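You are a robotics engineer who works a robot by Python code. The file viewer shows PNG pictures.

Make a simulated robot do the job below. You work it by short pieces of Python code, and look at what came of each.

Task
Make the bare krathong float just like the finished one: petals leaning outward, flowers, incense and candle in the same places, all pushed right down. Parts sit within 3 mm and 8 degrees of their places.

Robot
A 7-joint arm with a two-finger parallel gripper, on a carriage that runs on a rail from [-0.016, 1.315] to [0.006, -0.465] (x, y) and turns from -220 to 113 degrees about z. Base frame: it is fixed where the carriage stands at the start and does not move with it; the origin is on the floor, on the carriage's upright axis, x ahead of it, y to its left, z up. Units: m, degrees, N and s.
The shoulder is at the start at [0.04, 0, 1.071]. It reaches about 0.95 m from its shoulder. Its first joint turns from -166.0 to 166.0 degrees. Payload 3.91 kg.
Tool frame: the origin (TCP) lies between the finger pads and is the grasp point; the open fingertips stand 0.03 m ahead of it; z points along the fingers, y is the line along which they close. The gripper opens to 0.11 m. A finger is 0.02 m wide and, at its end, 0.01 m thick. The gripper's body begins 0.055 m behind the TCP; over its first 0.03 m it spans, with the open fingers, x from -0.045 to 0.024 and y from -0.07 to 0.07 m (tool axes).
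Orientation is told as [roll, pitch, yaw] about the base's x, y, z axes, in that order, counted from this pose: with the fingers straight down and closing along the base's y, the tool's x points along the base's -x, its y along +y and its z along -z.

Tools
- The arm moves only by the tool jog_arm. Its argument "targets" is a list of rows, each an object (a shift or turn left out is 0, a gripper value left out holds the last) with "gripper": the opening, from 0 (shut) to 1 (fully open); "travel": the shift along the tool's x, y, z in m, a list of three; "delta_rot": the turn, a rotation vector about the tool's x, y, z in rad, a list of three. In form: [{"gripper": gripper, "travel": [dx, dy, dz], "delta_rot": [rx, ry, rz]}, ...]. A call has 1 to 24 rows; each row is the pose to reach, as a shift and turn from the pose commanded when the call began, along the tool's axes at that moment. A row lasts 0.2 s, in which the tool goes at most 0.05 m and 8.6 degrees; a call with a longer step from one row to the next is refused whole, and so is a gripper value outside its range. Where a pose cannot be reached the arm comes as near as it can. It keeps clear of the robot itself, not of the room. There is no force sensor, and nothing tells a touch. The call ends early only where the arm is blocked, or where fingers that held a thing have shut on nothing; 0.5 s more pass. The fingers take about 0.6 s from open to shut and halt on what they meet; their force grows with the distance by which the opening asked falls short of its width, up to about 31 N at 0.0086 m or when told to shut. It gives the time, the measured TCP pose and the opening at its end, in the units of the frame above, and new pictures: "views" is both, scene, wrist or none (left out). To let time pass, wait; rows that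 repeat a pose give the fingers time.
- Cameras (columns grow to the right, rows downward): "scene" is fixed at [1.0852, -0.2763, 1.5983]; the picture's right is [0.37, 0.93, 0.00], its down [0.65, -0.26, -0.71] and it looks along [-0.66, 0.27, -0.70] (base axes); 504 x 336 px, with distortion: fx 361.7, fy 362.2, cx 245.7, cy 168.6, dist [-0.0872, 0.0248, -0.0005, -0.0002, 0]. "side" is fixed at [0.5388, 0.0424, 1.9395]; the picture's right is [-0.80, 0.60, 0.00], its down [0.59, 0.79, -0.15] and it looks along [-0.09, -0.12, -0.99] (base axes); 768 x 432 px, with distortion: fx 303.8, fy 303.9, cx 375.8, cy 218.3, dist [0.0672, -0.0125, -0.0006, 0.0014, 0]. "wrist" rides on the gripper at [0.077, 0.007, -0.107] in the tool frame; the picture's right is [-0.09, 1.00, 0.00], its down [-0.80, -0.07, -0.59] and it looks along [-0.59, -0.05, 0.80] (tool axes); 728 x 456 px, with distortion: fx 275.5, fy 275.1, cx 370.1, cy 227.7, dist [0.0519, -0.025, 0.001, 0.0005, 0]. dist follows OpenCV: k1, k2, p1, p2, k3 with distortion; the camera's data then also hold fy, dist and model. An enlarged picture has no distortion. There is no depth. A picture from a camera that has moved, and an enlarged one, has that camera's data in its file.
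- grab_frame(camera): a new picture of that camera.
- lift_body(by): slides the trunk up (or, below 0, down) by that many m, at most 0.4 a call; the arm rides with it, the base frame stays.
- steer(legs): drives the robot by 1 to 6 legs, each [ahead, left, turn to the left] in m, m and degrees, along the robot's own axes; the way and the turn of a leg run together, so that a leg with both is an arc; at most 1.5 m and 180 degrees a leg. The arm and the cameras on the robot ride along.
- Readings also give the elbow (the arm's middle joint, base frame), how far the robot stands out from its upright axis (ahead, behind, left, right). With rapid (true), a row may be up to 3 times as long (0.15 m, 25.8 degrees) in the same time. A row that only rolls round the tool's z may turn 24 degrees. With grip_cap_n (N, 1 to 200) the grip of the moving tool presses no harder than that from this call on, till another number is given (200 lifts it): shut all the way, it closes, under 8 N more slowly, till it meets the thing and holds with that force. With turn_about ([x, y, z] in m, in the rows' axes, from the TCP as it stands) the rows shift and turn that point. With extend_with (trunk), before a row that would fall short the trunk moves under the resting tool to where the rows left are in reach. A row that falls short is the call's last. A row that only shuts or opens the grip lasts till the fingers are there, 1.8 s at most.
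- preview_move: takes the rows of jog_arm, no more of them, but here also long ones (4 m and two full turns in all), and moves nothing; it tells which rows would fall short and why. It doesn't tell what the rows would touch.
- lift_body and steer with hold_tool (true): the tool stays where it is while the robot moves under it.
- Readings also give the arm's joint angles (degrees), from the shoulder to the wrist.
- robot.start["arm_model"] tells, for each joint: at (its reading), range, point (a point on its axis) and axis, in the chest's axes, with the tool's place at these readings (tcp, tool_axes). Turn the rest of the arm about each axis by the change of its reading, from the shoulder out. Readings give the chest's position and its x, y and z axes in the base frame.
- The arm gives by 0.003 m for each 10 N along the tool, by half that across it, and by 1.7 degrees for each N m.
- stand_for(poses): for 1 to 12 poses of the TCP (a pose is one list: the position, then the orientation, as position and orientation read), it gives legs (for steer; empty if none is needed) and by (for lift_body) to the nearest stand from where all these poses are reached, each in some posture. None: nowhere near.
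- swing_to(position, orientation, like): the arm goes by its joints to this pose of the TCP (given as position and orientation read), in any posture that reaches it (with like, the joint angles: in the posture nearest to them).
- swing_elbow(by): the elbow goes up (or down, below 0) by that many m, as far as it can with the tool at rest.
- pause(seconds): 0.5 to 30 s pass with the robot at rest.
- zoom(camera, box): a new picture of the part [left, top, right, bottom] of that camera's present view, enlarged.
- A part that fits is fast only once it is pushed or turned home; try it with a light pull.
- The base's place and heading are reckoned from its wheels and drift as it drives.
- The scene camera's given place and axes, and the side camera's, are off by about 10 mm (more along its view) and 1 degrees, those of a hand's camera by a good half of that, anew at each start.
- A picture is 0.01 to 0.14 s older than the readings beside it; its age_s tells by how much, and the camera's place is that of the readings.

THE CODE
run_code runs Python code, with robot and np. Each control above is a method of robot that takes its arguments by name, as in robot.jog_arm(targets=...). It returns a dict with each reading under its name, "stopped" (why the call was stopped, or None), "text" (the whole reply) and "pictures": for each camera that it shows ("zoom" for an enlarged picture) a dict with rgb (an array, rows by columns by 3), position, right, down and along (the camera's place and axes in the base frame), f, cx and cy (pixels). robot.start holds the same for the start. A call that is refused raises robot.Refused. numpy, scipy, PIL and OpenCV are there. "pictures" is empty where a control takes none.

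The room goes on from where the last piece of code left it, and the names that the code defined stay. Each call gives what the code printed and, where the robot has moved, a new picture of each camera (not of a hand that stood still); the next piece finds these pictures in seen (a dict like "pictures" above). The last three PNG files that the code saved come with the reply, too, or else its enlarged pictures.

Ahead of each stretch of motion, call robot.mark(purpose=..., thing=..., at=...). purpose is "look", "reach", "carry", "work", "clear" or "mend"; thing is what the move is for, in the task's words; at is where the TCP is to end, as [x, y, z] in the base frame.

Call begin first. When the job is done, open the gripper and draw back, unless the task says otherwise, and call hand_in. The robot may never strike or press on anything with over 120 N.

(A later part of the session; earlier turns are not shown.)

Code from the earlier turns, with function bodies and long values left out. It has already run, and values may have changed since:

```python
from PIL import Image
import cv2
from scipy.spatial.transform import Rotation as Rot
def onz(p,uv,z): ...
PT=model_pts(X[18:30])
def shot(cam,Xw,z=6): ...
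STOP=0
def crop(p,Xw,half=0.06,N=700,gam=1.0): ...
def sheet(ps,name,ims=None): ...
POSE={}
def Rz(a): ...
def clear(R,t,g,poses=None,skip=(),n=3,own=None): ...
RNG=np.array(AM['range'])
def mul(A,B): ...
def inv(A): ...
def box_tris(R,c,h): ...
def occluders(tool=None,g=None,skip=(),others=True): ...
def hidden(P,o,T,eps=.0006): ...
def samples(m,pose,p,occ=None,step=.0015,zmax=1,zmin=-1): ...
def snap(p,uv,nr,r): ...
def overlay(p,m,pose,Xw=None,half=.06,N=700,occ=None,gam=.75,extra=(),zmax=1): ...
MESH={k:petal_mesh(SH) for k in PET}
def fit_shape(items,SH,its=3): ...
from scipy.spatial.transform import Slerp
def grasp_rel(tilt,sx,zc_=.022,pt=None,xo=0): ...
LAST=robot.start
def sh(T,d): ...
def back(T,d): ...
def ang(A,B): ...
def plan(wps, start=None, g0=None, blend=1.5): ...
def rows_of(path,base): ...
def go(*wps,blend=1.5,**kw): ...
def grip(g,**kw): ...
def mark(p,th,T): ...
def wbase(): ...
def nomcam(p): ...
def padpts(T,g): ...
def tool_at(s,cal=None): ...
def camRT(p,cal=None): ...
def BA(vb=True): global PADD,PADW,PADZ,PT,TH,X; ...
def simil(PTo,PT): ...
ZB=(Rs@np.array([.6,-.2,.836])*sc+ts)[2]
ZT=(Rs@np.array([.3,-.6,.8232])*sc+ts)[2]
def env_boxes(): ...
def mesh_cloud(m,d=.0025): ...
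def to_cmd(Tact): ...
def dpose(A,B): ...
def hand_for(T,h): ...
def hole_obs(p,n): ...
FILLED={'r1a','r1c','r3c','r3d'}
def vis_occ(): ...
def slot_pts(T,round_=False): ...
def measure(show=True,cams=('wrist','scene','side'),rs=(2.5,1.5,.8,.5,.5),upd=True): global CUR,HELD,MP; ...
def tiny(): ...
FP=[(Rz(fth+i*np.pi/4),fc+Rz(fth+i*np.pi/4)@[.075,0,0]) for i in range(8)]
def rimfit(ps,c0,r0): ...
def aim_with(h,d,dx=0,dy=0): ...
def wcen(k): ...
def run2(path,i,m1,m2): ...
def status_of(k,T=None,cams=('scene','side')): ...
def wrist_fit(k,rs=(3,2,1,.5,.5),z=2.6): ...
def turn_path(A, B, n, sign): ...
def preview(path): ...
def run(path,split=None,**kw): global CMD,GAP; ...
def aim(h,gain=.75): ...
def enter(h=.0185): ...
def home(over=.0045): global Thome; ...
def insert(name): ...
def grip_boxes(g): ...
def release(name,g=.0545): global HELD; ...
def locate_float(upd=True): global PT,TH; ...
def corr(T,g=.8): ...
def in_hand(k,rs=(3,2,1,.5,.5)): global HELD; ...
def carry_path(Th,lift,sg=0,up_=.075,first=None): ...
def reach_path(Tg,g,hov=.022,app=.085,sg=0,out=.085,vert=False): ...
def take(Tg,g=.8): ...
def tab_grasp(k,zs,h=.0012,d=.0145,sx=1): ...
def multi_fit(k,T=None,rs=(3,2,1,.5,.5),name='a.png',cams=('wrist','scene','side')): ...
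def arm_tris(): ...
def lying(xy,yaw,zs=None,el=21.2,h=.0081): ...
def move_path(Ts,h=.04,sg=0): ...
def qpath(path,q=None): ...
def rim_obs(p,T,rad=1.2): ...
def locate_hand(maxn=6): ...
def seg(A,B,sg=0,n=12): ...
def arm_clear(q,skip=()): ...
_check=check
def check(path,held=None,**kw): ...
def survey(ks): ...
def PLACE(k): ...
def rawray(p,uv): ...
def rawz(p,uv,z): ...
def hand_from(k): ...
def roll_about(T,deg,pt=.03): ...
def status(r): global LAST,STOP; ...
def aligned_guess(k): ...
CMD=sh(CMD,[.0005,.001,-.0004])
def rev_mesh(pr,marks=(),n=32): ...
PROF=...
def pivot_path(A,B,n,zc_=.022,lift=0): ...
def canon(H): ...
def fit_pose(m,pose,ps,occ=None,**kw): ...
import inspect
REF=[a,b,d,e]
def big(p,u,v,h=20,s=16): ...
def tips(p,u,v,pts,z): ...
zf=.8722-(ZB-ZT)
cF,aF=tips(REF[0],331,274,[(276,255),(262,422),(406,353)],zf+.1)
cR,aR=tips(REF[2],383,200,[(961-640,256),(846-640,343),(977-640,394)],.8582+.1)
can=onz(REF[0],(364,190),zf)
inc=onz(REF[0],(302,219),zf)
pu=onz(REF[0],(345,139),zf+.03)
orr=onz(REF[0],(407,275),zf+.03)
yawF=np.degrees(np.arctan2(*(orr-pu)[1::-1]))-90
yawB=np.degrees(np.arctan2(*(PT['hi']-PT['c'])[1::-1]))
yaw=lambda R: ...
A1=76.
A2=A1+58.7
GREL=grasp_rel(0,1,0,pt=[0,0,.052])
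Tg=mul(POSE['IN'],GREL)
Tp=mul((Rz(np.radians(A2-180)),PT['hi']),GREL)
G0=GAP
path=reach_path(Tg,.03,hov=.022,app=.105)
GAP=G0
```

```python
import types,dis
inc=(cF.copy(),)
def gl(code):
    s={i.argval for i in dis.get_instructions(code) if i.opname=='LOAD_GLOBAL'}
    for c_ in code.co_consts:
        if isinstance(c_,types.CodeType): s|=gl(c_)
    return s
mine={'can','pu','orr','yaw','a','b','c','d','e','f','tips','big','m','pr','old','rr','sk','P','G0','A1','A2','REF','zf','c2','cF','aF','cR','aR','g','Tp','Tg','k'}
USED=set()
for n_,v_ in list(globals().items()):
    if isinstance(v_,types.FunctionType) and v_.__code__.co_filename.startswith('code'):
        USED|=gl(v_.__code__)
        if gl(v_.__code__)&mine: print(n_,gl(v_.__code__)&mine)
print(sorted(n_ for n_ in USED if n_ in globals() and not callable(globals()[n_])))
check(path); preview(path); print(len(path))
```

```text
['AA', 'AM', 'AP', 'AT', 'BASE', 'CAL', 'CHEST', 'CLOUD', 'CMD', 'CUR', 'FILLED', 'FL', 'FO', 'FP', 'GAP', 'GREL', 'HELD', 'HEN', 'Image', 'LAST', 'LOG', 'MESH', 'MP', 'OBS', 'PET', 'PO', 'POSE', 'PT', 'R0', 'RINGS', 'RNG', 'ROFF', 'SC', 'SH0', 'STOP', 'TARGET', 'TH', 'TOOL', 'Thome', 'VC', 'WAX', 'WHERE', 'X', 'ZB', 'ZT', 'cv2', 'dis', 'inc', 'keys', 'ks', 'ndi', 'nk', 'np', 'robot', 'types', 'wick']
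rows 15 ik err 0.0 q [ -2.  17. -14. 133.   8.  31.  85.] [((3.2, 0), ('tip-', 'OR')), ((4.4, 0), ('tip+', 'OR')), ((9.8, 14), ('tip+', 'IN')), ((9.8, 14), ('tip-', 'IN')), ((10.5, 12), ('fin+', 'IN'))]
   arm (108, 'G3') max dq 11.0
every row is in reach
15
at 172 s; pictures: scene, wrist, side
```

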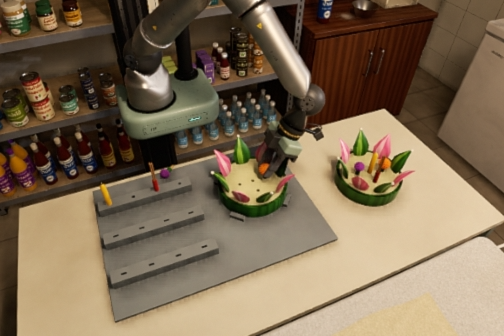

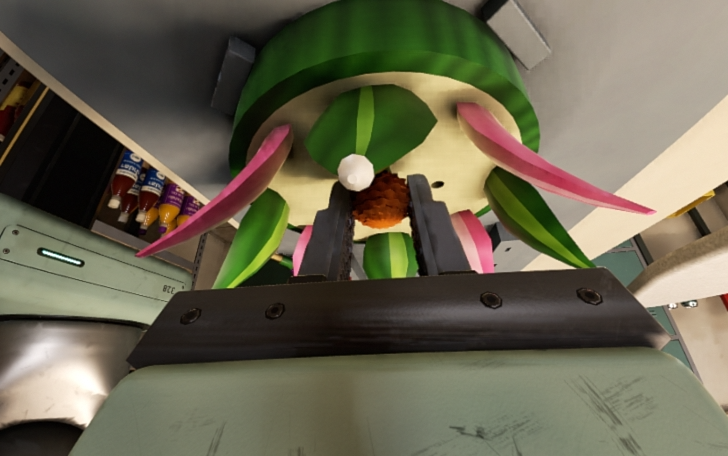

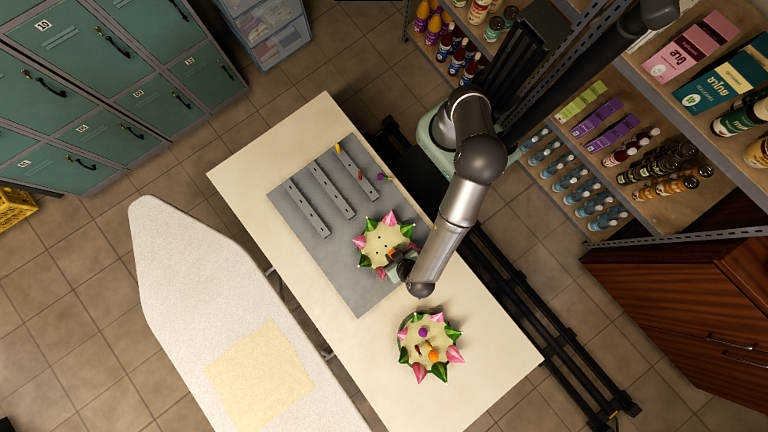

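```python
release('orange flower',.044)
path=reach_path(Tg,.032,hov=.022,app=.11)
mark('reach','incense',Tg); run(path)
locate_hand(); P=multi_fit('IN'); print(dpose(tool_at(STOP),back(Tg,.022)))
survey(['OR'])
sheet([crop(shot('side',PT['c']),PT['c']+[0,0,.02],.12,600,.8),crop(shot('scene',PT['c']+[0,0,.02],5),PT['c']+[0,0,.02],.12,600,.8)],'b.png')
```

```text
stop 88 t 173.1 stopped None pos [0.4741, 0.0576, 0.919] err mm [-0.4  0.7 -0.9] deg [-0.27  0.31 -0.2 ] gap 0.0443 q [-40.4, 39.7, -5.3, 98.1, -21.2, 61.4, 141.8] chest 1.0722
stop 89 t 176.6 stopped None pos [0.3971, -0.2375, 0.9372] err mm [-0.8  2.5  5. ] deg [-0.39  0.1   0.1 ] gap 0.0309 q [-3.8, 16.1, -16.2, 132.5, 7.7, 32.2, 86.0] chest 1.0723
 hand from ['r1d', 'r1b', 'r2c', 'r2b', 'r2a', 'r3a'] [] deg [-0.33  0.15 -0.02] mm [-2.11  0.52  4.95] inl 0.94
  fit n [44, 28, 34] med 0.54 inl 0.74
IN vs expected (world mm) [ 0.2125 -0.1844 -2.1203] [-0.07  0.71 -0.  ] y [ 0.9703 -0.242  -0.0012] z [-0.0018 -0.0123  0.9999]
(array([-0.01, -2.18, -4.95]), array([ 0.07, -0.35,  0.02]))
float shift mm [-1.24  1.57] deg -1.12 n 6 maxres 1.2
  fit n [0] med 0.0 inl 1.0
OR vs place (array([ 2.25, 22.94,  1.56]), array([3.82, 9.89, 0.06]))
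at 177 s; pictures: scene, wrist, side, a.png, b.png
```

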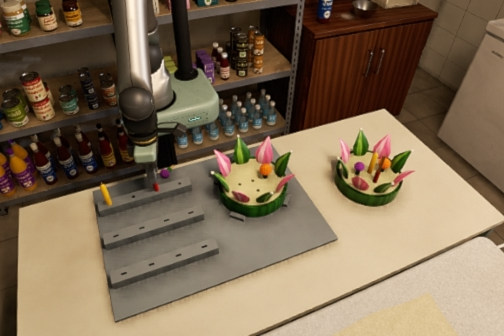

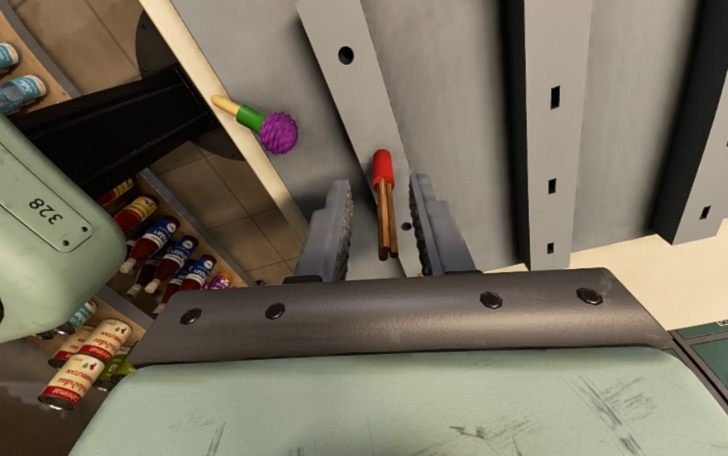

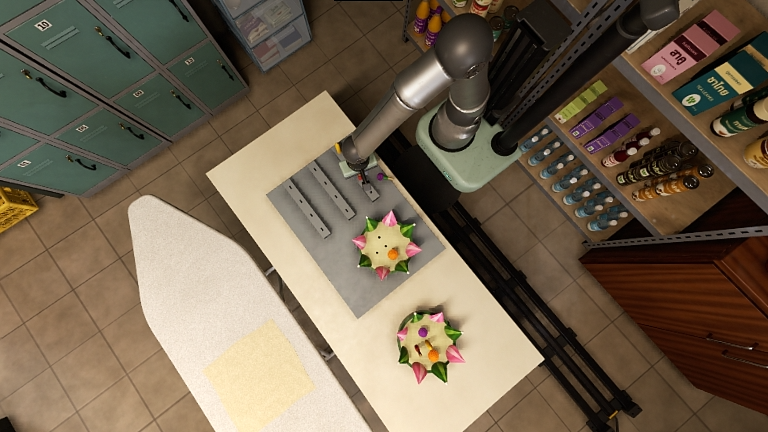

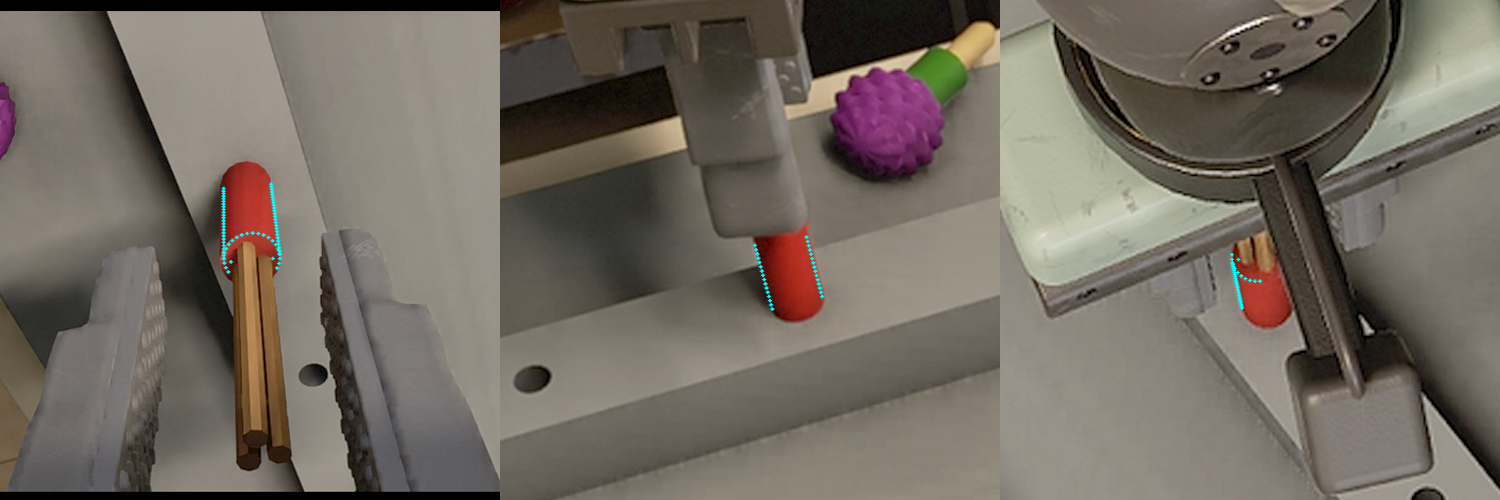

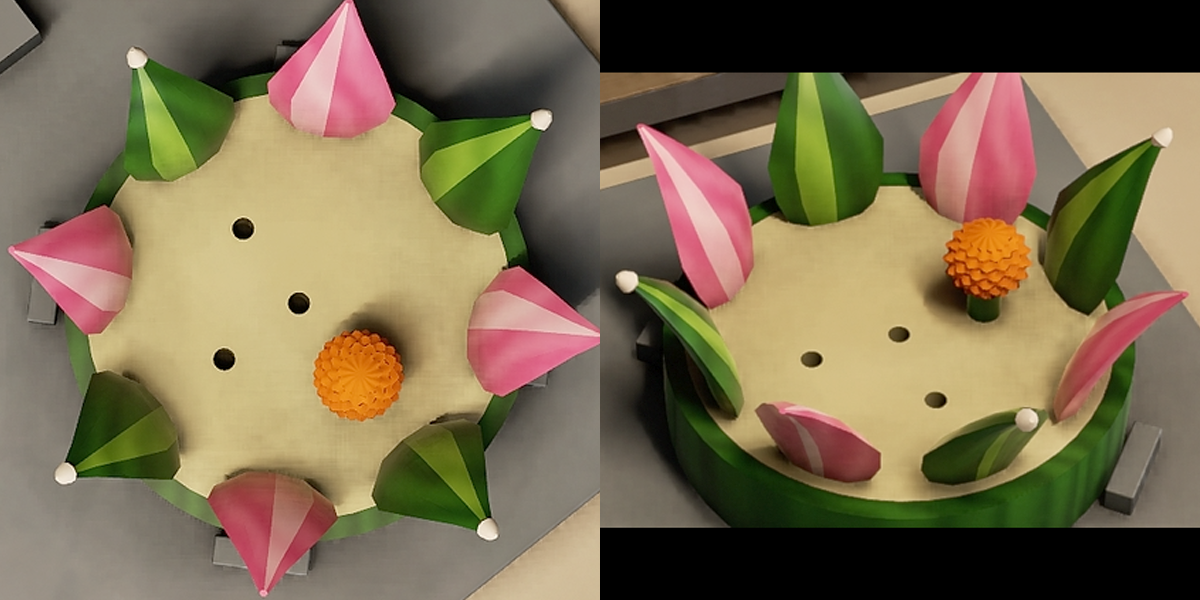

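```python
r=robot.grab_frame(camera='wrist'); print(r['text'][:600]); print(LAST['text'][:800])
print(RNG)
FULL={k_:rev_mesh(PROF[k_],[3]) for k_ in ('OR','PU')}
CF=np.array([.5583,.3431,zf])
def pair(k_,Tb,Tf,h=.02,half=.03,name='a.png'):
    ims=[]
    for T_ in (Tb,Tf):
        c_=T_[1]+[0,0,h]; ps=[shot(cm,c_) for cm in ('scene','side')]; m_=FULL.get(k_,MESH[k_])
        ims+= [overlay(p,m_,T_,c_,half,450,None,.6) for p in ps]
    Image.fromarray(np.vstack([np.hstack(ims[:2]),np.hstack(ims[2:])])).save(name)
print([ (R_[:,0].round(3),t_) for R_,t_ in FP]); CF=np.mean([t_ for _,t_ in FP],0); print(CF)
pair('OR',POSE['OR'],(np.eye(3),CF+Rz(np.radians(yawF))@[0,.038,0]))
```

```text
taken
clock: 176.6
position: [0.3971, -0.2375, 0.9372]
orientation: [0.0, -0.4, -103.9]
finger_gap: 0.0309
joint angles: [-3.8, 16.1, -16.2, 132.5, 7.7, 32.2, 86.0]
elbow: [0.1816, -0.169, 1.4257]
joints allow a turn about the tool's z of: [140.0, -330.0]
trunk travel left (down, up): [-0.517, 0.073]
robot x, y, heading: [0.0006, -0.1711, 0.6]
stands out: [0.454, 0.209, 1.697, 0.504]
chest position: [0.0022, -0.1714, 1.0723]
chest axes: [[1.0, 0.0066, 0.0001], [-0.0066, 1.0, 0.0], [-0.0001, 0.0, 1.0]]
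[[-164.  164.]
 [ -84.  118.]
 [-147.  147.]
 [   2.  147.]
 [-164.  164.]
 [-115.  115.]
 [-172.  172.]]
[(array([ 0.974, -0.228, -0.   ]), array([0.6313, 0.3262, 0.8592])), (array([0.85 , 0.527, 0.   ]), array([0.622 , 0.3828, 0.8592])), (array([0.228, 0.974, 0.   ]), array([0.5754, 0.4163, 0.8592])), (array([-0.527,  0.85 ,  0.   ]), array([0.5187, 0.4071, 0.8592])), (array([-0.974,  0.228,  0.   ]), array([0.4852, 0.3604, 0.8592])), (array([-0.85 , -0.527,  0.   ]), array([0.4945, 0.3038, 0.8592])), (array([-0.228, -0.974,  0.   ]), array([0.5411, 0.2703, 0.8592])), (array([ 0.527, -0.85 ,  0.   ]), array([0.5978, 0.2796, 0.8592]))]
[0.5583 0.3433 0.8592]
at 177 s; pictures: a.png
```

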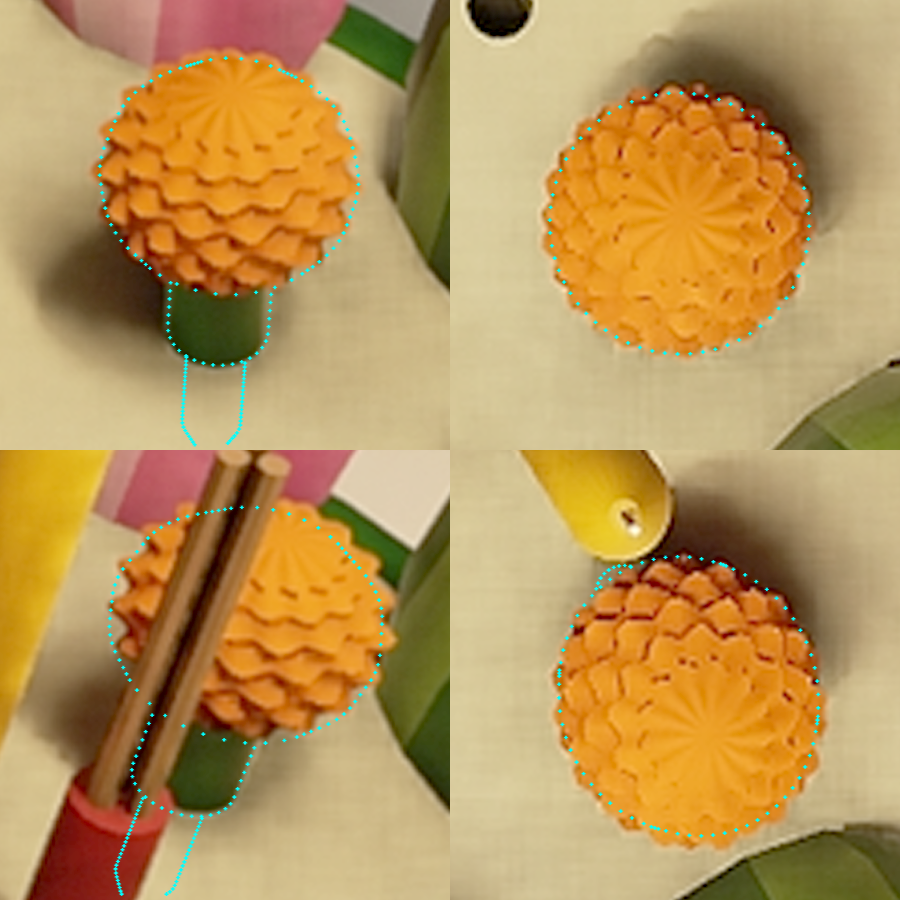

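```python
take(Tg,.55)
locate_hand(); print(dpose(tool_at(STOP),Tg))
P=multi_fit('IN')
HELD=('IN',canon(mul(inv(tool_at(STOP)),POSE['IN']))); print(HELD)
TARGET=(Rz(np.radians(A2-180-1.1)),PT['hi'].copy())
Th=hand_for(TARGET,.027)
path=carry_path(Th,[0,0,.13],up_=.085,first=sh(CMD,[0,0,.025])); check(path,HELD,gap=.012); preview(path); tiny()
```

```text
stop 90 t 178.1 stopped None pos [0.3983, -0.2398, 0.9099] err mm [-0.8  0.5  2.4] deg [-0.39  0.1   0.1 ] gap 0.0113 q [-2.1, 20.4, -14.7, 133.1, 10.3, 27.6, 83.5] chest 1.0723
 hand from ['r1d', 'r2c', 'r2b'] [] deg [-0.27  0.06 -0.02] mm [-1.69 -0.47  0.74] inl 0.92
(array([-0.86, -0.32,  1.98]), array([-0.01, -0.28,  0.02]))
  fit n [89, 3, 2] med 1.28 inl 0.58
IN vs expected (world mm) [-0.1437  1.2444  1.9314] [-0.01 -0.35  0.  ] y [ 0.9703 -0.2419 -0.0003] z [0.0017 0.0059 1.    ]
('IN', (array([[-1.    ,  0.    , -0.0048],
       [ 0.    ,  1.    ,  0.0002],
       [ 0.0048,  0.0002, -1.    ]]), array([0.0011, 0.0003, 0.05  ])))
rows 18 ik err 0.0 q [-21.  30.   0. 105.  -0.  45.  68.] [((19.5, 9), ('held', 'G1')), ((23.0, 0), ('tip+', 'rack1')), ((23.0, 0), ('tip-', 'rack1')), ((25.4, 17), ('tip+', 'G2')), ((27.3, 17), ('held', 'G2'))]
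   arm (162, 'CA') max dq 6.0
every row is in reach
at 178 s; pictures: scene, wrist, side, a.png, t.png
```

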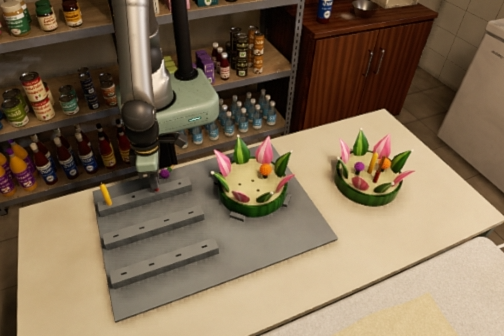

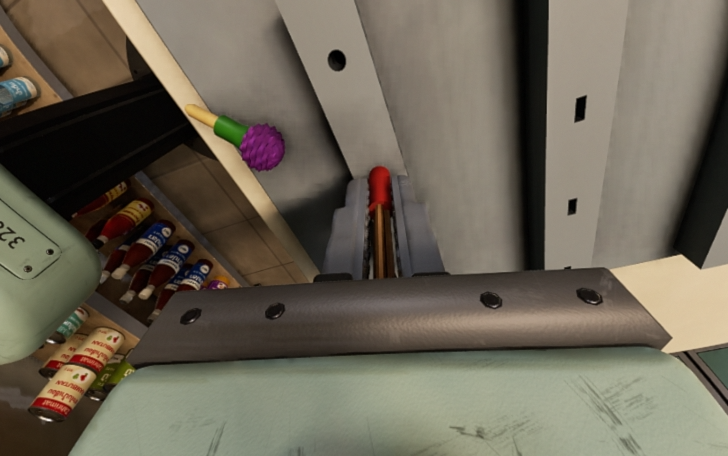

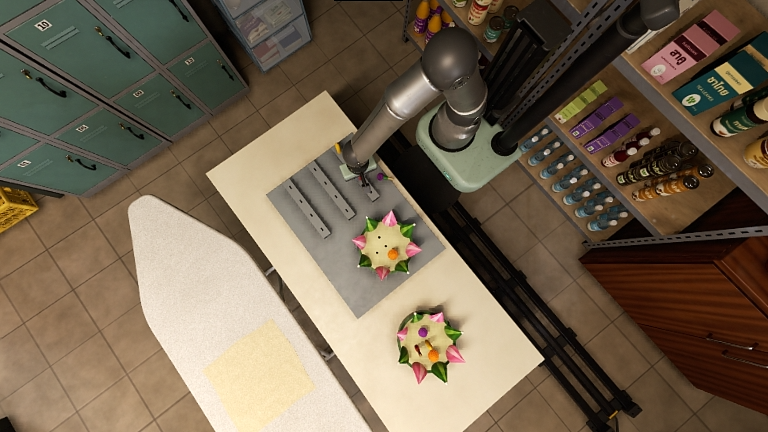

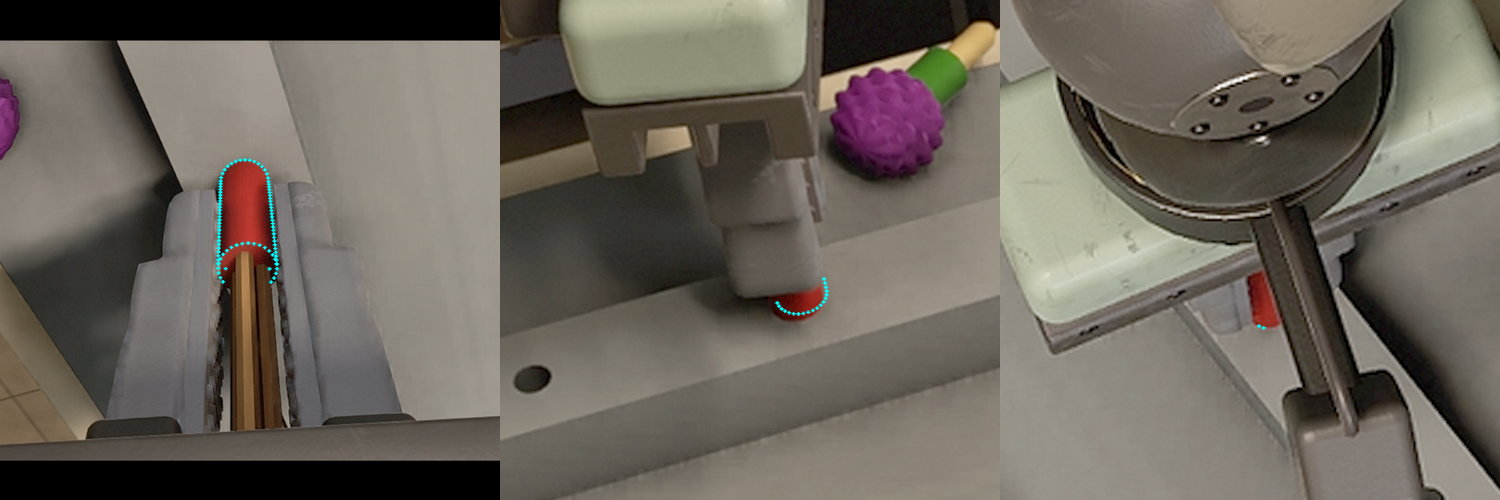

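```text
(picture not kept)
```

```python
mark('carry','incense',hand_for(TARGET,0)); run(path); FILLED.discard('r1c')
locate_hand(); measure()
```

```text
stop 91 t 182.2 stopped None pos [0.5136, 0.0104, 0.948] err mm [ 1.2  0.3 -1.2] deg [-0.31 -0.   -0.1 ] gap 0.0114 q [-19.8, 30.1, 1.4, 104.9, -1.6, 45.0, 69.1] chest 1.0719
 hand from ['c', 'hp'] [12, 12] deg [-0.05 -0.02 -0.1 ] mm [ 1.11 -0.8  -0.74] inl 1.0
  fit n [119, 89, 111] med 1.2 inl 0.69
 in-hand change (array([ 0.01, -0.37, -0.63]), array([ 0.1 , -0.06,  0.  ]))
 base vs target (array([ 1.41, -0.14, 25.63]), array([ 0.08, -0.11, -0.09])) tip [ 1.45 -0.11  3.63]
at 182 s; pictures: scene, wrist, side, a.png
```

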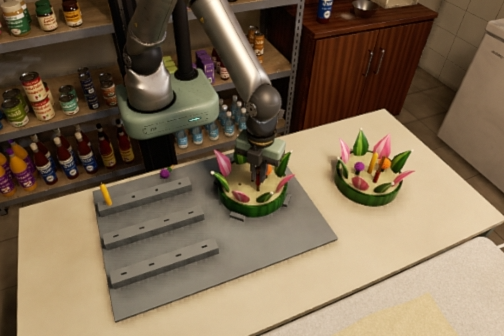

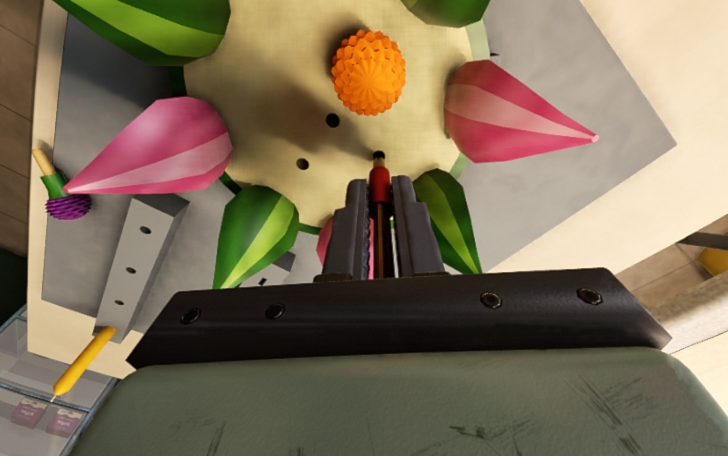

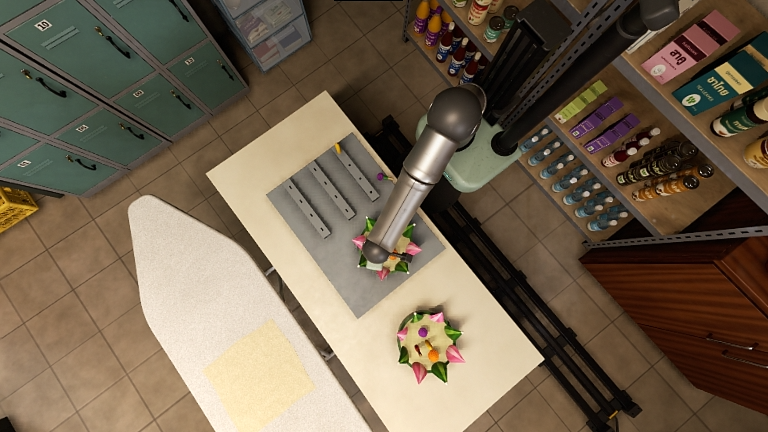

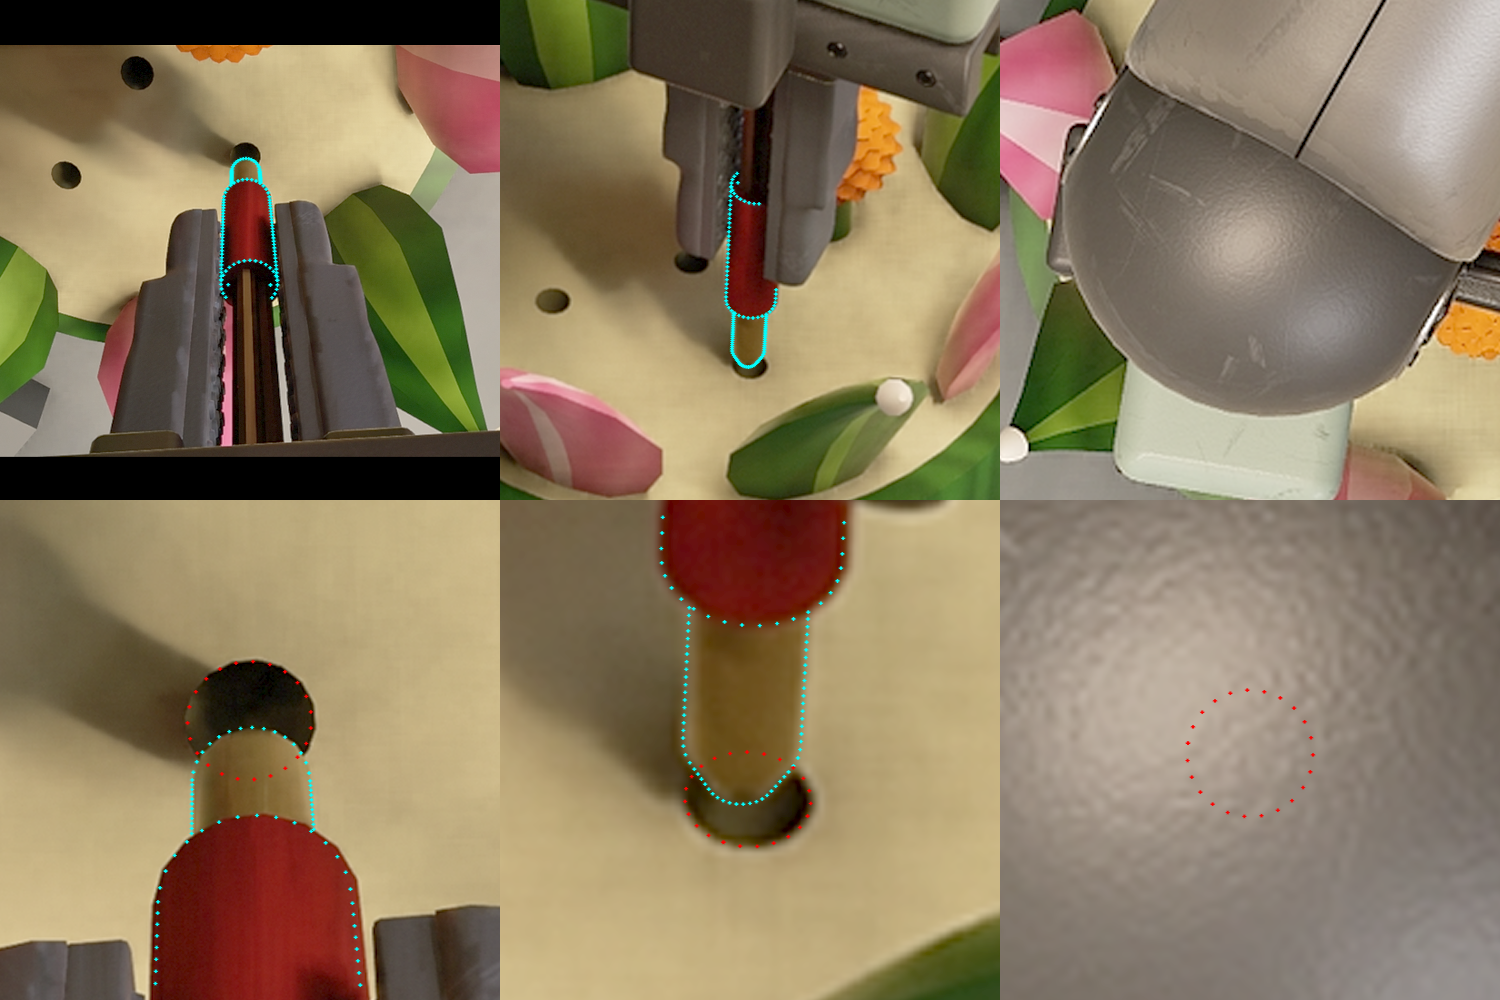

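```python
insert('incense')
```

```text
stop 92 t 183.1 stopped None pos [0.5123, 0.0108, 0.9396] err mm [ 0.4 -0.1 -2.5] deg [-0.33 -0.14 -0.2 ] gap 0.0114 q [-19.9, 30.8, 1.4, 105.3, -1.6, 43.9, 69.2] chest 1.0719
 hand from ['c', 'hp'] [12, 12] deg [-0.04 -0.09 -0.19] mm [ 0.57 -1.09 -1.07] inl 1.0
  fit n [117, 86, 91] med 1.2 inl 0.68
 in-hand change (array([-0.09, -0.02, -0.  ]), array([0.07, 0.27, 0.  ]))
 base vs target (array([ 0.08, -0.58, 18.16]), array([ 0.13,  0.23, -0.09])) tip [-0.01 -0.53 -3.84]
stop 93 t 184.1 stopped None pos [0.5127, 0.011, 0.9205] err mm [ 0.7 -0.4 -0.4] deg [-0.01 -0.15 -0.28] gap 0.0114 q [-20.0, 32.6, 1.3, 105.8, -1.7, 41.5, 69.1] chest 1.072
 hand from ['c', 'hp'] [14, 13] deg [ 0.15 -0.14 -0.18] mm [ 0.5  -1.54  1.36] inl 0.97
  fit n [58, 52, 26] med 1.01 inl 0.73
 in-hand change (array([-0.27, -0.43, -0.03]), array([-0.85,  0.46,  0.01]))
 base vs target (array([-0.09, -0.91, -0.6 ]), array([-0.68,  0.56,  0.02])) tip [ -0.31  -1.17 -22.6 ]
at 184 s; pictures: scene, wrist, side, a.png
```

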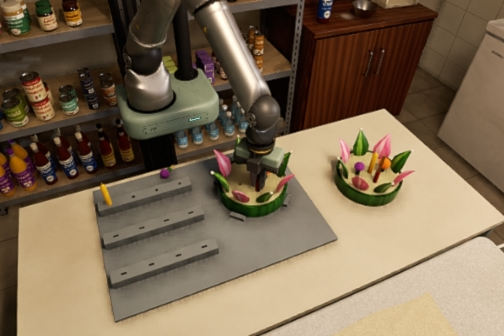

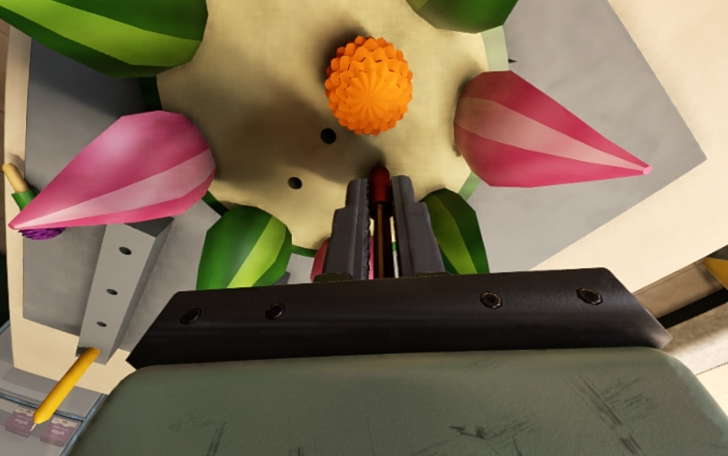

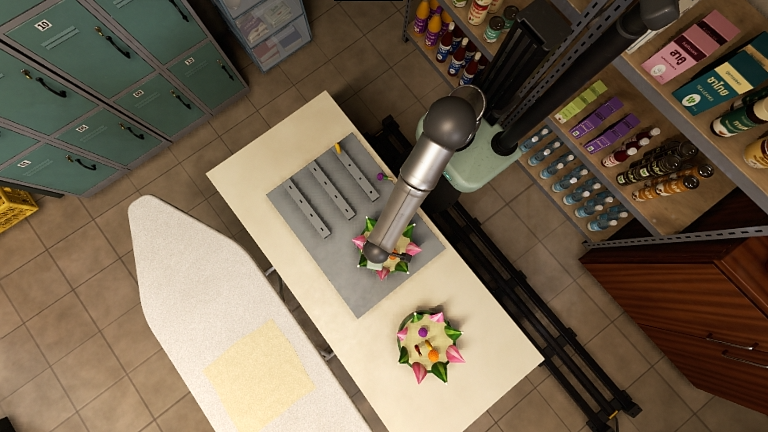

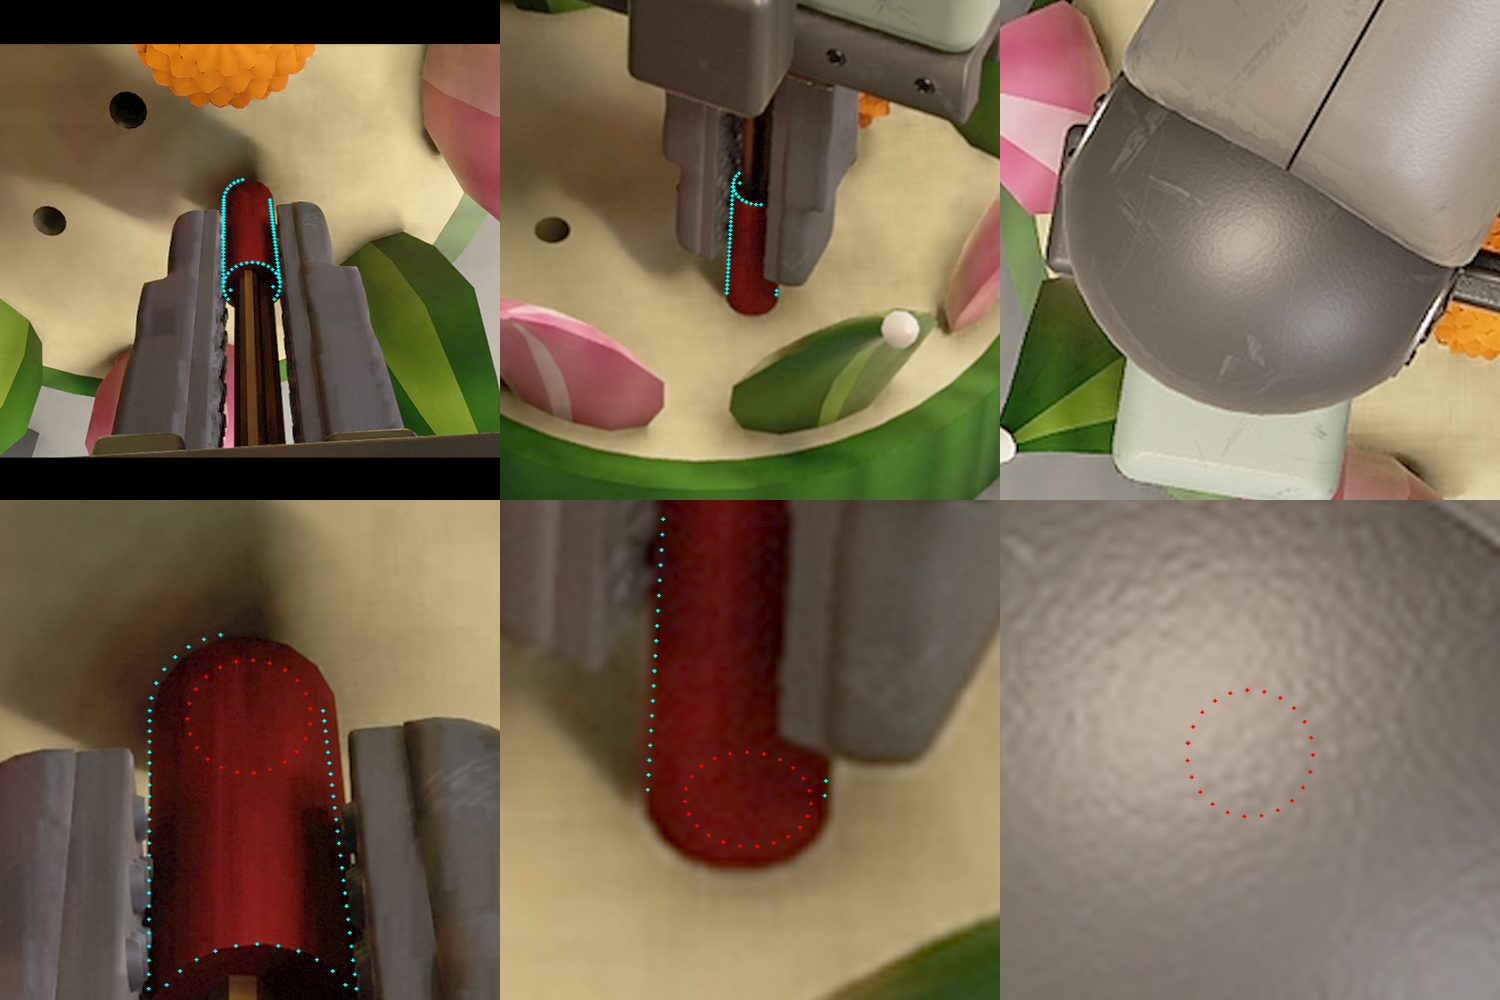

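```python
POSE['IN']=TARGET; FILLED.add('hi')
print(POSE['PU'])
MESH['PU']=FULL['PU']
P=multi_fit('PU',cams=('scene','side')); print(P)
for g in (.022,.026,.03): print(g,clear(*tool_at(STOP),g,skip=['IN']))
```

```text
(array([[ 0.1693,  0.6814,  0.7121],
       [-0.1576,  0.732 , -0.6629],
       [-0.9729,  0.    ,  0.2313]]), array([ 0.3127, -0.185 ,  0.8386]))
  fit n [121, 50] med 1.32 inl 0.69
PU vs expected (world mm) [ 0.0191 -0.0533 -0.0159] [ 0.15 -0.36  0.  ] y [0.6832 0.7302 0.0006] z [ 0.7092 -0.6638  0.2375]
(array([[ 0.1738,  0.6832,  0.7092],
       [-0.1618,  0.7302, -0.6638],
       [-0.9714,  0.0006,  0.2375]]), array([ 0.3127, -0.1851,  0.8386]))
0.022 [(11.8, 'tip+', 'G2'), (19.6, 'fin+', 'G2'), (20.0, 'tip-', 'float')]
0.026 [(10.5, 'tip+', 'G2'), (18.5, 'fin+', 'G2'), (20.0, 'tip-', 'float')]
0.03 [(9.3, 'tip+', 'G2'), (17.3, 'fin+', 'G2'), (20.0, 'tip-', 'float')]
at 184 s; pictures: a.png
```

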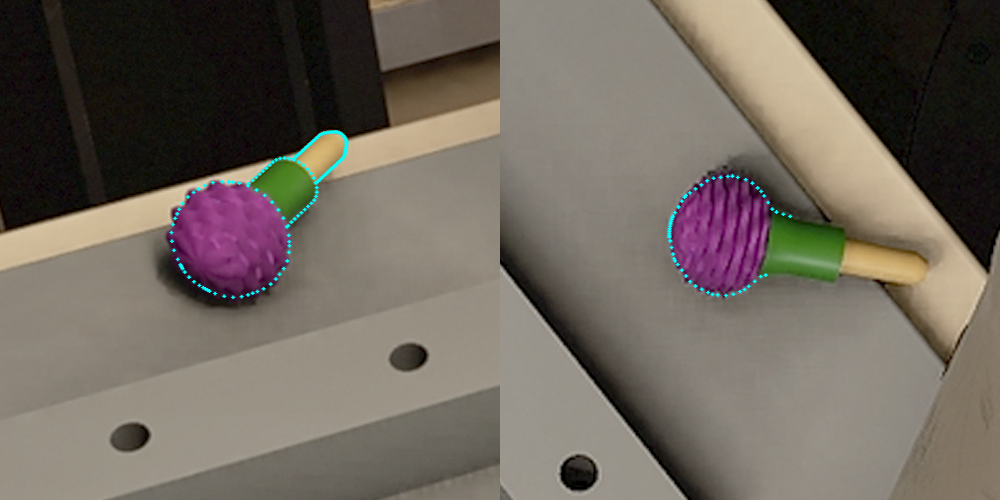

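```python
POSE['PU']=P; HCp=np.array([0,0,.0285])
print('head',P[1]+P[0]@HCp)
q0=np.array(LAST['joint angles'])
for tilt in (26,30,34,38):
  for zc_ in (.022,.024):
    for xo in (0,-.002,-.0035):
        G=grasp_rel(tilt,1,zc_,pt=HCp,xo=xo); T=mul(P,G)
        best=[]
        for az in range(-70,-20,4):
            Tp=mul((Rz(np.radians(az)),PT['hp']),G); best.append((min(clear(*sh(Tp,[0,0,h]),.034,skip=['PU'],n=1)[0] for h in (-.002,.02,.04)),az))
        print(tilt,zc_,xo,'elev',np.degrees(np.arcsin(-T[0][2,2])).round(0),clear(*T,.038,own='PU',n=4),'place',max(best))
```

```text
head [ 0.3329 -0.204   0.8454]
26 0.022 0 elev 40.0 [(-0.6, 'tip-', 'board'), (-0.6, 'tip+', 'board'), (2.6, 'fin+', 'rack1'), (4.2, 'box', 'rack1')] place ((8.6, 'tip-', 'G1'), -46)
26 0.022 -0.002 elev 40.0 [(0.9, 'tip-', 'board'), (0.9, 'tip+', 'board'), (4.4, 'fin+', 'rack1'), (5.7, 'box', 'rack1')] place ((9.8, 'tip-', 'G1'), -46)
26 0.022 -0.0035 elev 40.0 [(2.0, 'tip-', 'board'), (2.1, 'tip+', 'board'), (5.8, 'fin+', 'rack1'), (6.9, 'box', 'rack1')] place ((10.5, 'tip-', 'G1'), -46)
26 0.024 0 elev 40.0 [(0.6, 'tip-', 'board'), (0.7, 'tip+', 'board'), (3.4, 'fin+', 'rack1'), (5.5, 'box', 'rack1')] place ((9.8, 'tip-', 'G1'), -46)
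26 0.024 -0.002 elev 40.0 [(2.2, 'tip-', 'board'), (2.2, 'tip+', 'board'), (4.8, 'fin+', 'rack1'), (7.0, 'box', 'rack1')] place ((10.9, 'tip-', 'G1'), -46)
26 0.024 -0.0035 elev 40.0 [(3.3, 'tip-', 'board'), (3.4, 'tip+', 'board'), (5.9, 'fin+', 'rack1'), (8.2, 'box', 'rack1')] place ((11.6, 'tip-', 'G1'), -46)
30 0.022 0 elev 44.0 [(-0.6, 'tip-', 'board'), (-0.6, 'tip+', 'board'), (5.0, 'fin+', 'rack1'), (10.6, 'box', 'rack1')] place ((9.7, 'tip-', 'G1'), -50)
30 0.022 -0.002 elev 44.0 [(0.9, 'tip-', 'board'), (0.9, 'tip+', 'board'), (6.8, 'fin+', 'rack1'), (12.1, 'box', 'rack1')] place ((10.7, 'tip-', 'G1'), -50)
30 0.022 -0.0035 elev 44.0 [(1.9, 'tip-', 'board'), (2.0, 'tip+', 'board'), (7.8, 'fin+', 'rack1'), (13.1, 'box', 'rack1')] place ((11.5, 'cam', 'P2'), -50)
30 0.024 0 elev 44.0 [(0.8, 'tip-', 'board'), (0.8, 'tip+', 'board'), (4.8, 'fin+', 'rack1'), (12.0, 'box', 'rack1')] place ((11.0, 'tip-', 'G1'), -50)
30 0.024 -0.002 elev 44.0 [(2.2, 'tip-', 'board'), (2.3, 'tip+', 'board'), (6.4, 'fin+', 'rack1'), (13.4, 'box', 'rack1')] place ((12.0, 'tip-', 'G1'), -50)
30 0.024 -0.0035 elev 44.0 [(3.3, 'tip-', 'board'), (3.3, 'tip+', 'board'), (7.6, 'fin+', 'rack1'), (14.5, 'box', 'rack1')] place ((12.8, 'tip-', 'G1'), -50)
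34 0.022 0 elev 48.0 [(-0.5, 'tip-', 'board'), (-0.5, 'tip+', 'board'), (6.7, 'fin+', 'rack1'), (12.7, 'tip-', 'table')] place ((8.1, 'tip-', 'G1'), -42)
34 0.022 -0.002 elev 48.0 [(0.9, 'tip-', 'board'), (0.9, 'tip+', 'board'), (8.2, 'fin+', 'rack1'), (14.1, 'tip-', 'table')] place ((8.9, 'tip-', 'G1'), -42)
34 0.022 -0.0035 elev 48.0 [(1.9, 'tip-', 'board'), (1.9, 'tip+', 'board'), (9.4, 'fin+', 'rack1'), (15.1, 'tip-', 'table')] place ((9.6, 'tip-', 'G1'), -42)
34 0.024 0 elev 48.0 [(1.0, 'tip-', 'board'), (1.0, 'tip+', 'board'), (6.6, 'fin+', 'rack1'), (14.2, 'tip-', 'table')] place ((9.5, 'tip-', 'G1'), -42)
34 0.024 -0.002 elev 48.0 [(2.3, 'tip-', 'board'), (2.4, 'tip+', 'board'), (8.2, 'fin+', 'rack1'), (15.4, 'tip+', 'rack1')] place ((10.3, 'tip-', 'G1'), -42)
34 0.024 -0.0035 elev 48.0 [(3.3, 'tip-', 'board'), (3.4, 'tip+', 'board'), (9.5, 'fin+', 'rack1'), (16.2, 'tip+', 'rack1')] place ((10.8, 'tip-', 'G1'), -42)
38 0.022 0 elev 52.0 [(-0.3, 'tip-', 'board'), (-0.3, 'tip+', 'board'), (8.3, 'fin+', 'rack1'), (12.9, 'tip-', 'table')] place ((8.4, 'tip-', 'G1'), -42)
38 0.022 -0.002 elev 52.0 [(0.9, 'tip-', 'board'), (1.0, 'tip+', 'board'), (10.0, 'fin+', 'rack1'), (14.1, 'tip-', 'table')] place ((9.1, 'tip-', 'G1'), -42)
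38 0.022 -0.0035 elev 52.0 [(1.9, 'tip-', 'board'), (1.9, 'tip+', 'board'), (11.2, 'fin+', 'rack1'), (15.1, 'tip-', 'table')] place ((9.6, 'tip-', 'G1'), -42)
38 0.024 0 elev 52.0 [(1.3, 'tip-', 'board'), (1.3, 'tip+', 'board'), (8.6, 'fin+', 'rack1'), (14.5, 'tip-', 'table')] place ((9.8, 'tip-', 'G1'), -42)
38 0.024 -0.002 elev 52.0 [(2.5, 'tip-', 'board'), (2.5, 'tip+', 'board'), (10.2, 'fin+', 'rack1'), (15.7, 'tip-', 'table')] place ((10.5, 'tip-', 'G1'), -42)
38 0.024 -0.0035 elev 52.0 [(3.4, 'tip-', 'board'), (3.5, 'tip+', 'board'), (11.3, 'fin+', 'rack1'), (16.6, 'tip-', 'table')] place ((11.0, 'tip-', 'G1'), -42)
at 184 s; pictures: none, as the robot has not moved
```

```python
GREL=grasp_rel(31,1,.023,pt=HCp,xo=-.0025); Tg=mul(POSE['PU'],GREL)
def pu_path():
    A=sh(CMD,[0,0,.105]); H=sh(back(Tg,.012),[0,0,.016]); B=sh(back(Tg,.03),[0,0,.09])
    tp=turn_path(A,B,4,0); tp[0]=sh(tp[0],[0,0,.012]); tp[1]=sh(tp[1],[0,0,.012]); tp[2]=sh(tp[2],[0,0,.008])
    return plan([(sh(CMD,[0,0,.018]),None,.07),(A,None,.2)]+[(T,gg,.23) for T,gg in zip(tp,np.linspace(.028,.04,5)[1:])]+[(H,None,.12)],g0=.028),H
path,H=pu_path(); check(path,n=4); preview(path); print(qpath(path).round(0)[::2]); tiny()
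```

```text
rows 15 ik err 0.0 q [ 19.  38.  -1. 119.  18.  67.   9.] [((7.7, 0), ('tip-', 'IN')), ((8.2, 0), ('tip+', 'IN')), ((8.5, 0), ('body', 'IN')), ((9.0, 0), ('fin-', 'IN')), ((9.8, 1), ('fin+', 'IN')), ((12.4, 14), ('tip+', 'PU')), ((12.4, 14), ('tip-', 'PU'))]
   arm (63, 'CA') max dq 11.0
every row is in reach
[[-20.  33.   1. 106.  -2.  42.  69.]
 [-20.  30.   2. 106.  -2.  44.  69.]
 [-19.  24.   2. 103.  -1.  53.  68.]
 [ -7.  19.   4. 110.  10.  59.  50.]
 [  6.  20.   3. 116.  18.  67.  31.]
 [ 16.  25.  -0. 117.  18.  76.  16.]
 [ 19.  31.  -1. 118.  17.  74.  11.]
 [ 19.  37.  -1. 119.  18.  68.   9.]]
at 184 s; pictures: scene, wrist, side, t.png
```

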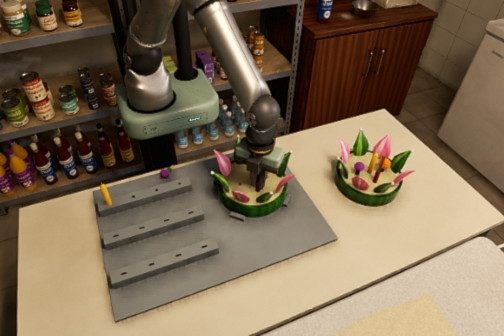

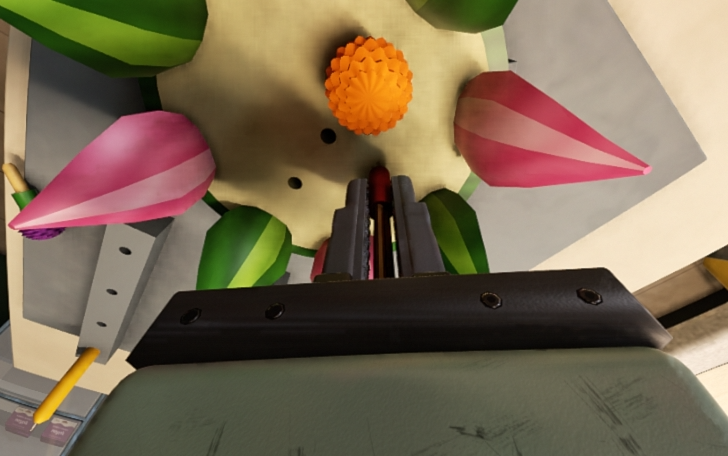

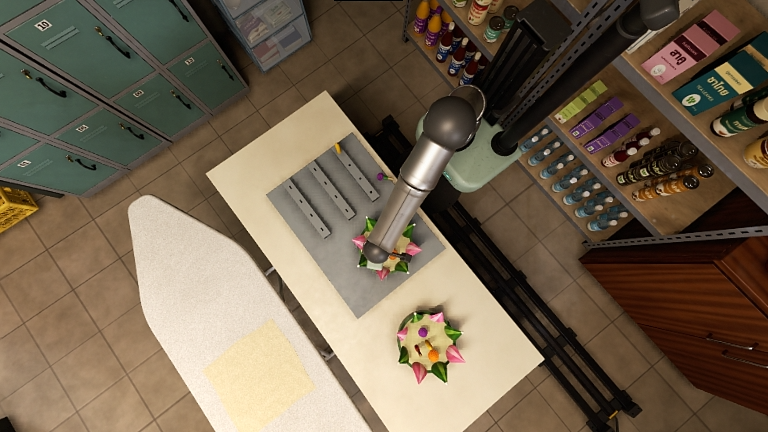

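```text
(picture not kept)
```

```python
def dense(path,m=4):
    out=[]
    for a_,b_ in zip(path[:-1],path[1:]):
        sl=Slerp([0,1],Rot.from_matrix([a_[0],b_[0]]))
        for s in np.arange(m)/m: out.append((sl(s).as_matrix(),a_[1]*(1-s)+b_[1]*s,a_[2]*(1-s)+b_[2]*s))
    return out+[path[-1]]
w=min(clear(R_,t_,g_,n=1)[0] for R_,t_,g_ in dense(path)); print(w,[ (t_-CMD[1]).round(3) for _,t_,_ in path[:7]])
assert w[0]>6
release('incense',.028)
path,H=pu_path(); mark('reach','purple flower',Tg); run(path)
locate_hand(); print(dpose(tool_at(STOP),H)); P=multi_fit('PU')
```

```text
(6.5, 'tip+', 'IN') [array([0.   , 0.   , 0.005]), array([0.   , 0.   , 0.022]), array([0.   , 0.   , 0.056]), array([-0.003, -0.004,  0.092]), array([-0.019, -0.03 ,  0.105]), array([-0.043, -0.068,  0.102]), array([-0.068, -0.106,  0.094])]
stop 94 t 184.8 stopped None pos [0.5123, 0.0112, 0.9201] err mm [ 0.3 -0.2 -1.2] deg [-0.01 -0.15 -0.28] gap 0.0276 q [-19.9, 32.8, 1.3, 105.9, -1.7, 41.3, 69.1] chest 1.0718
stop 95 t 188.2 stopped None pos [0.3488, -0.2187, 0.8882] err mm [-1.   1.1  0.4] deg [-0.    0.05 -0.1 ] gap 0.0401 q [18.4, 37.8, -1.9, 119.2, 18.9, 67.2, 8.8] chest 1.0719
 hand from ['r1d'] [] deg [-0.01 -0.   -0.02] mm [-0.55 -0.35  0.23] inl 1.0
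(array([ 0.28, -0.63, -0.05]), array([-0.01, -0.01,  0.02]))
  fit n [141, 35, 134] med 1.26 inl 0.71
PU vs expected (world mm) [ 0.1596 -0.3012 -0.0951] [0.35 0.38 0.  ] y [0.6876 0.7261 0.0021] z [ 0.7062 -0.6693  0.2309]
at 188 s; pictures: scene, wrist, side, a.png
```

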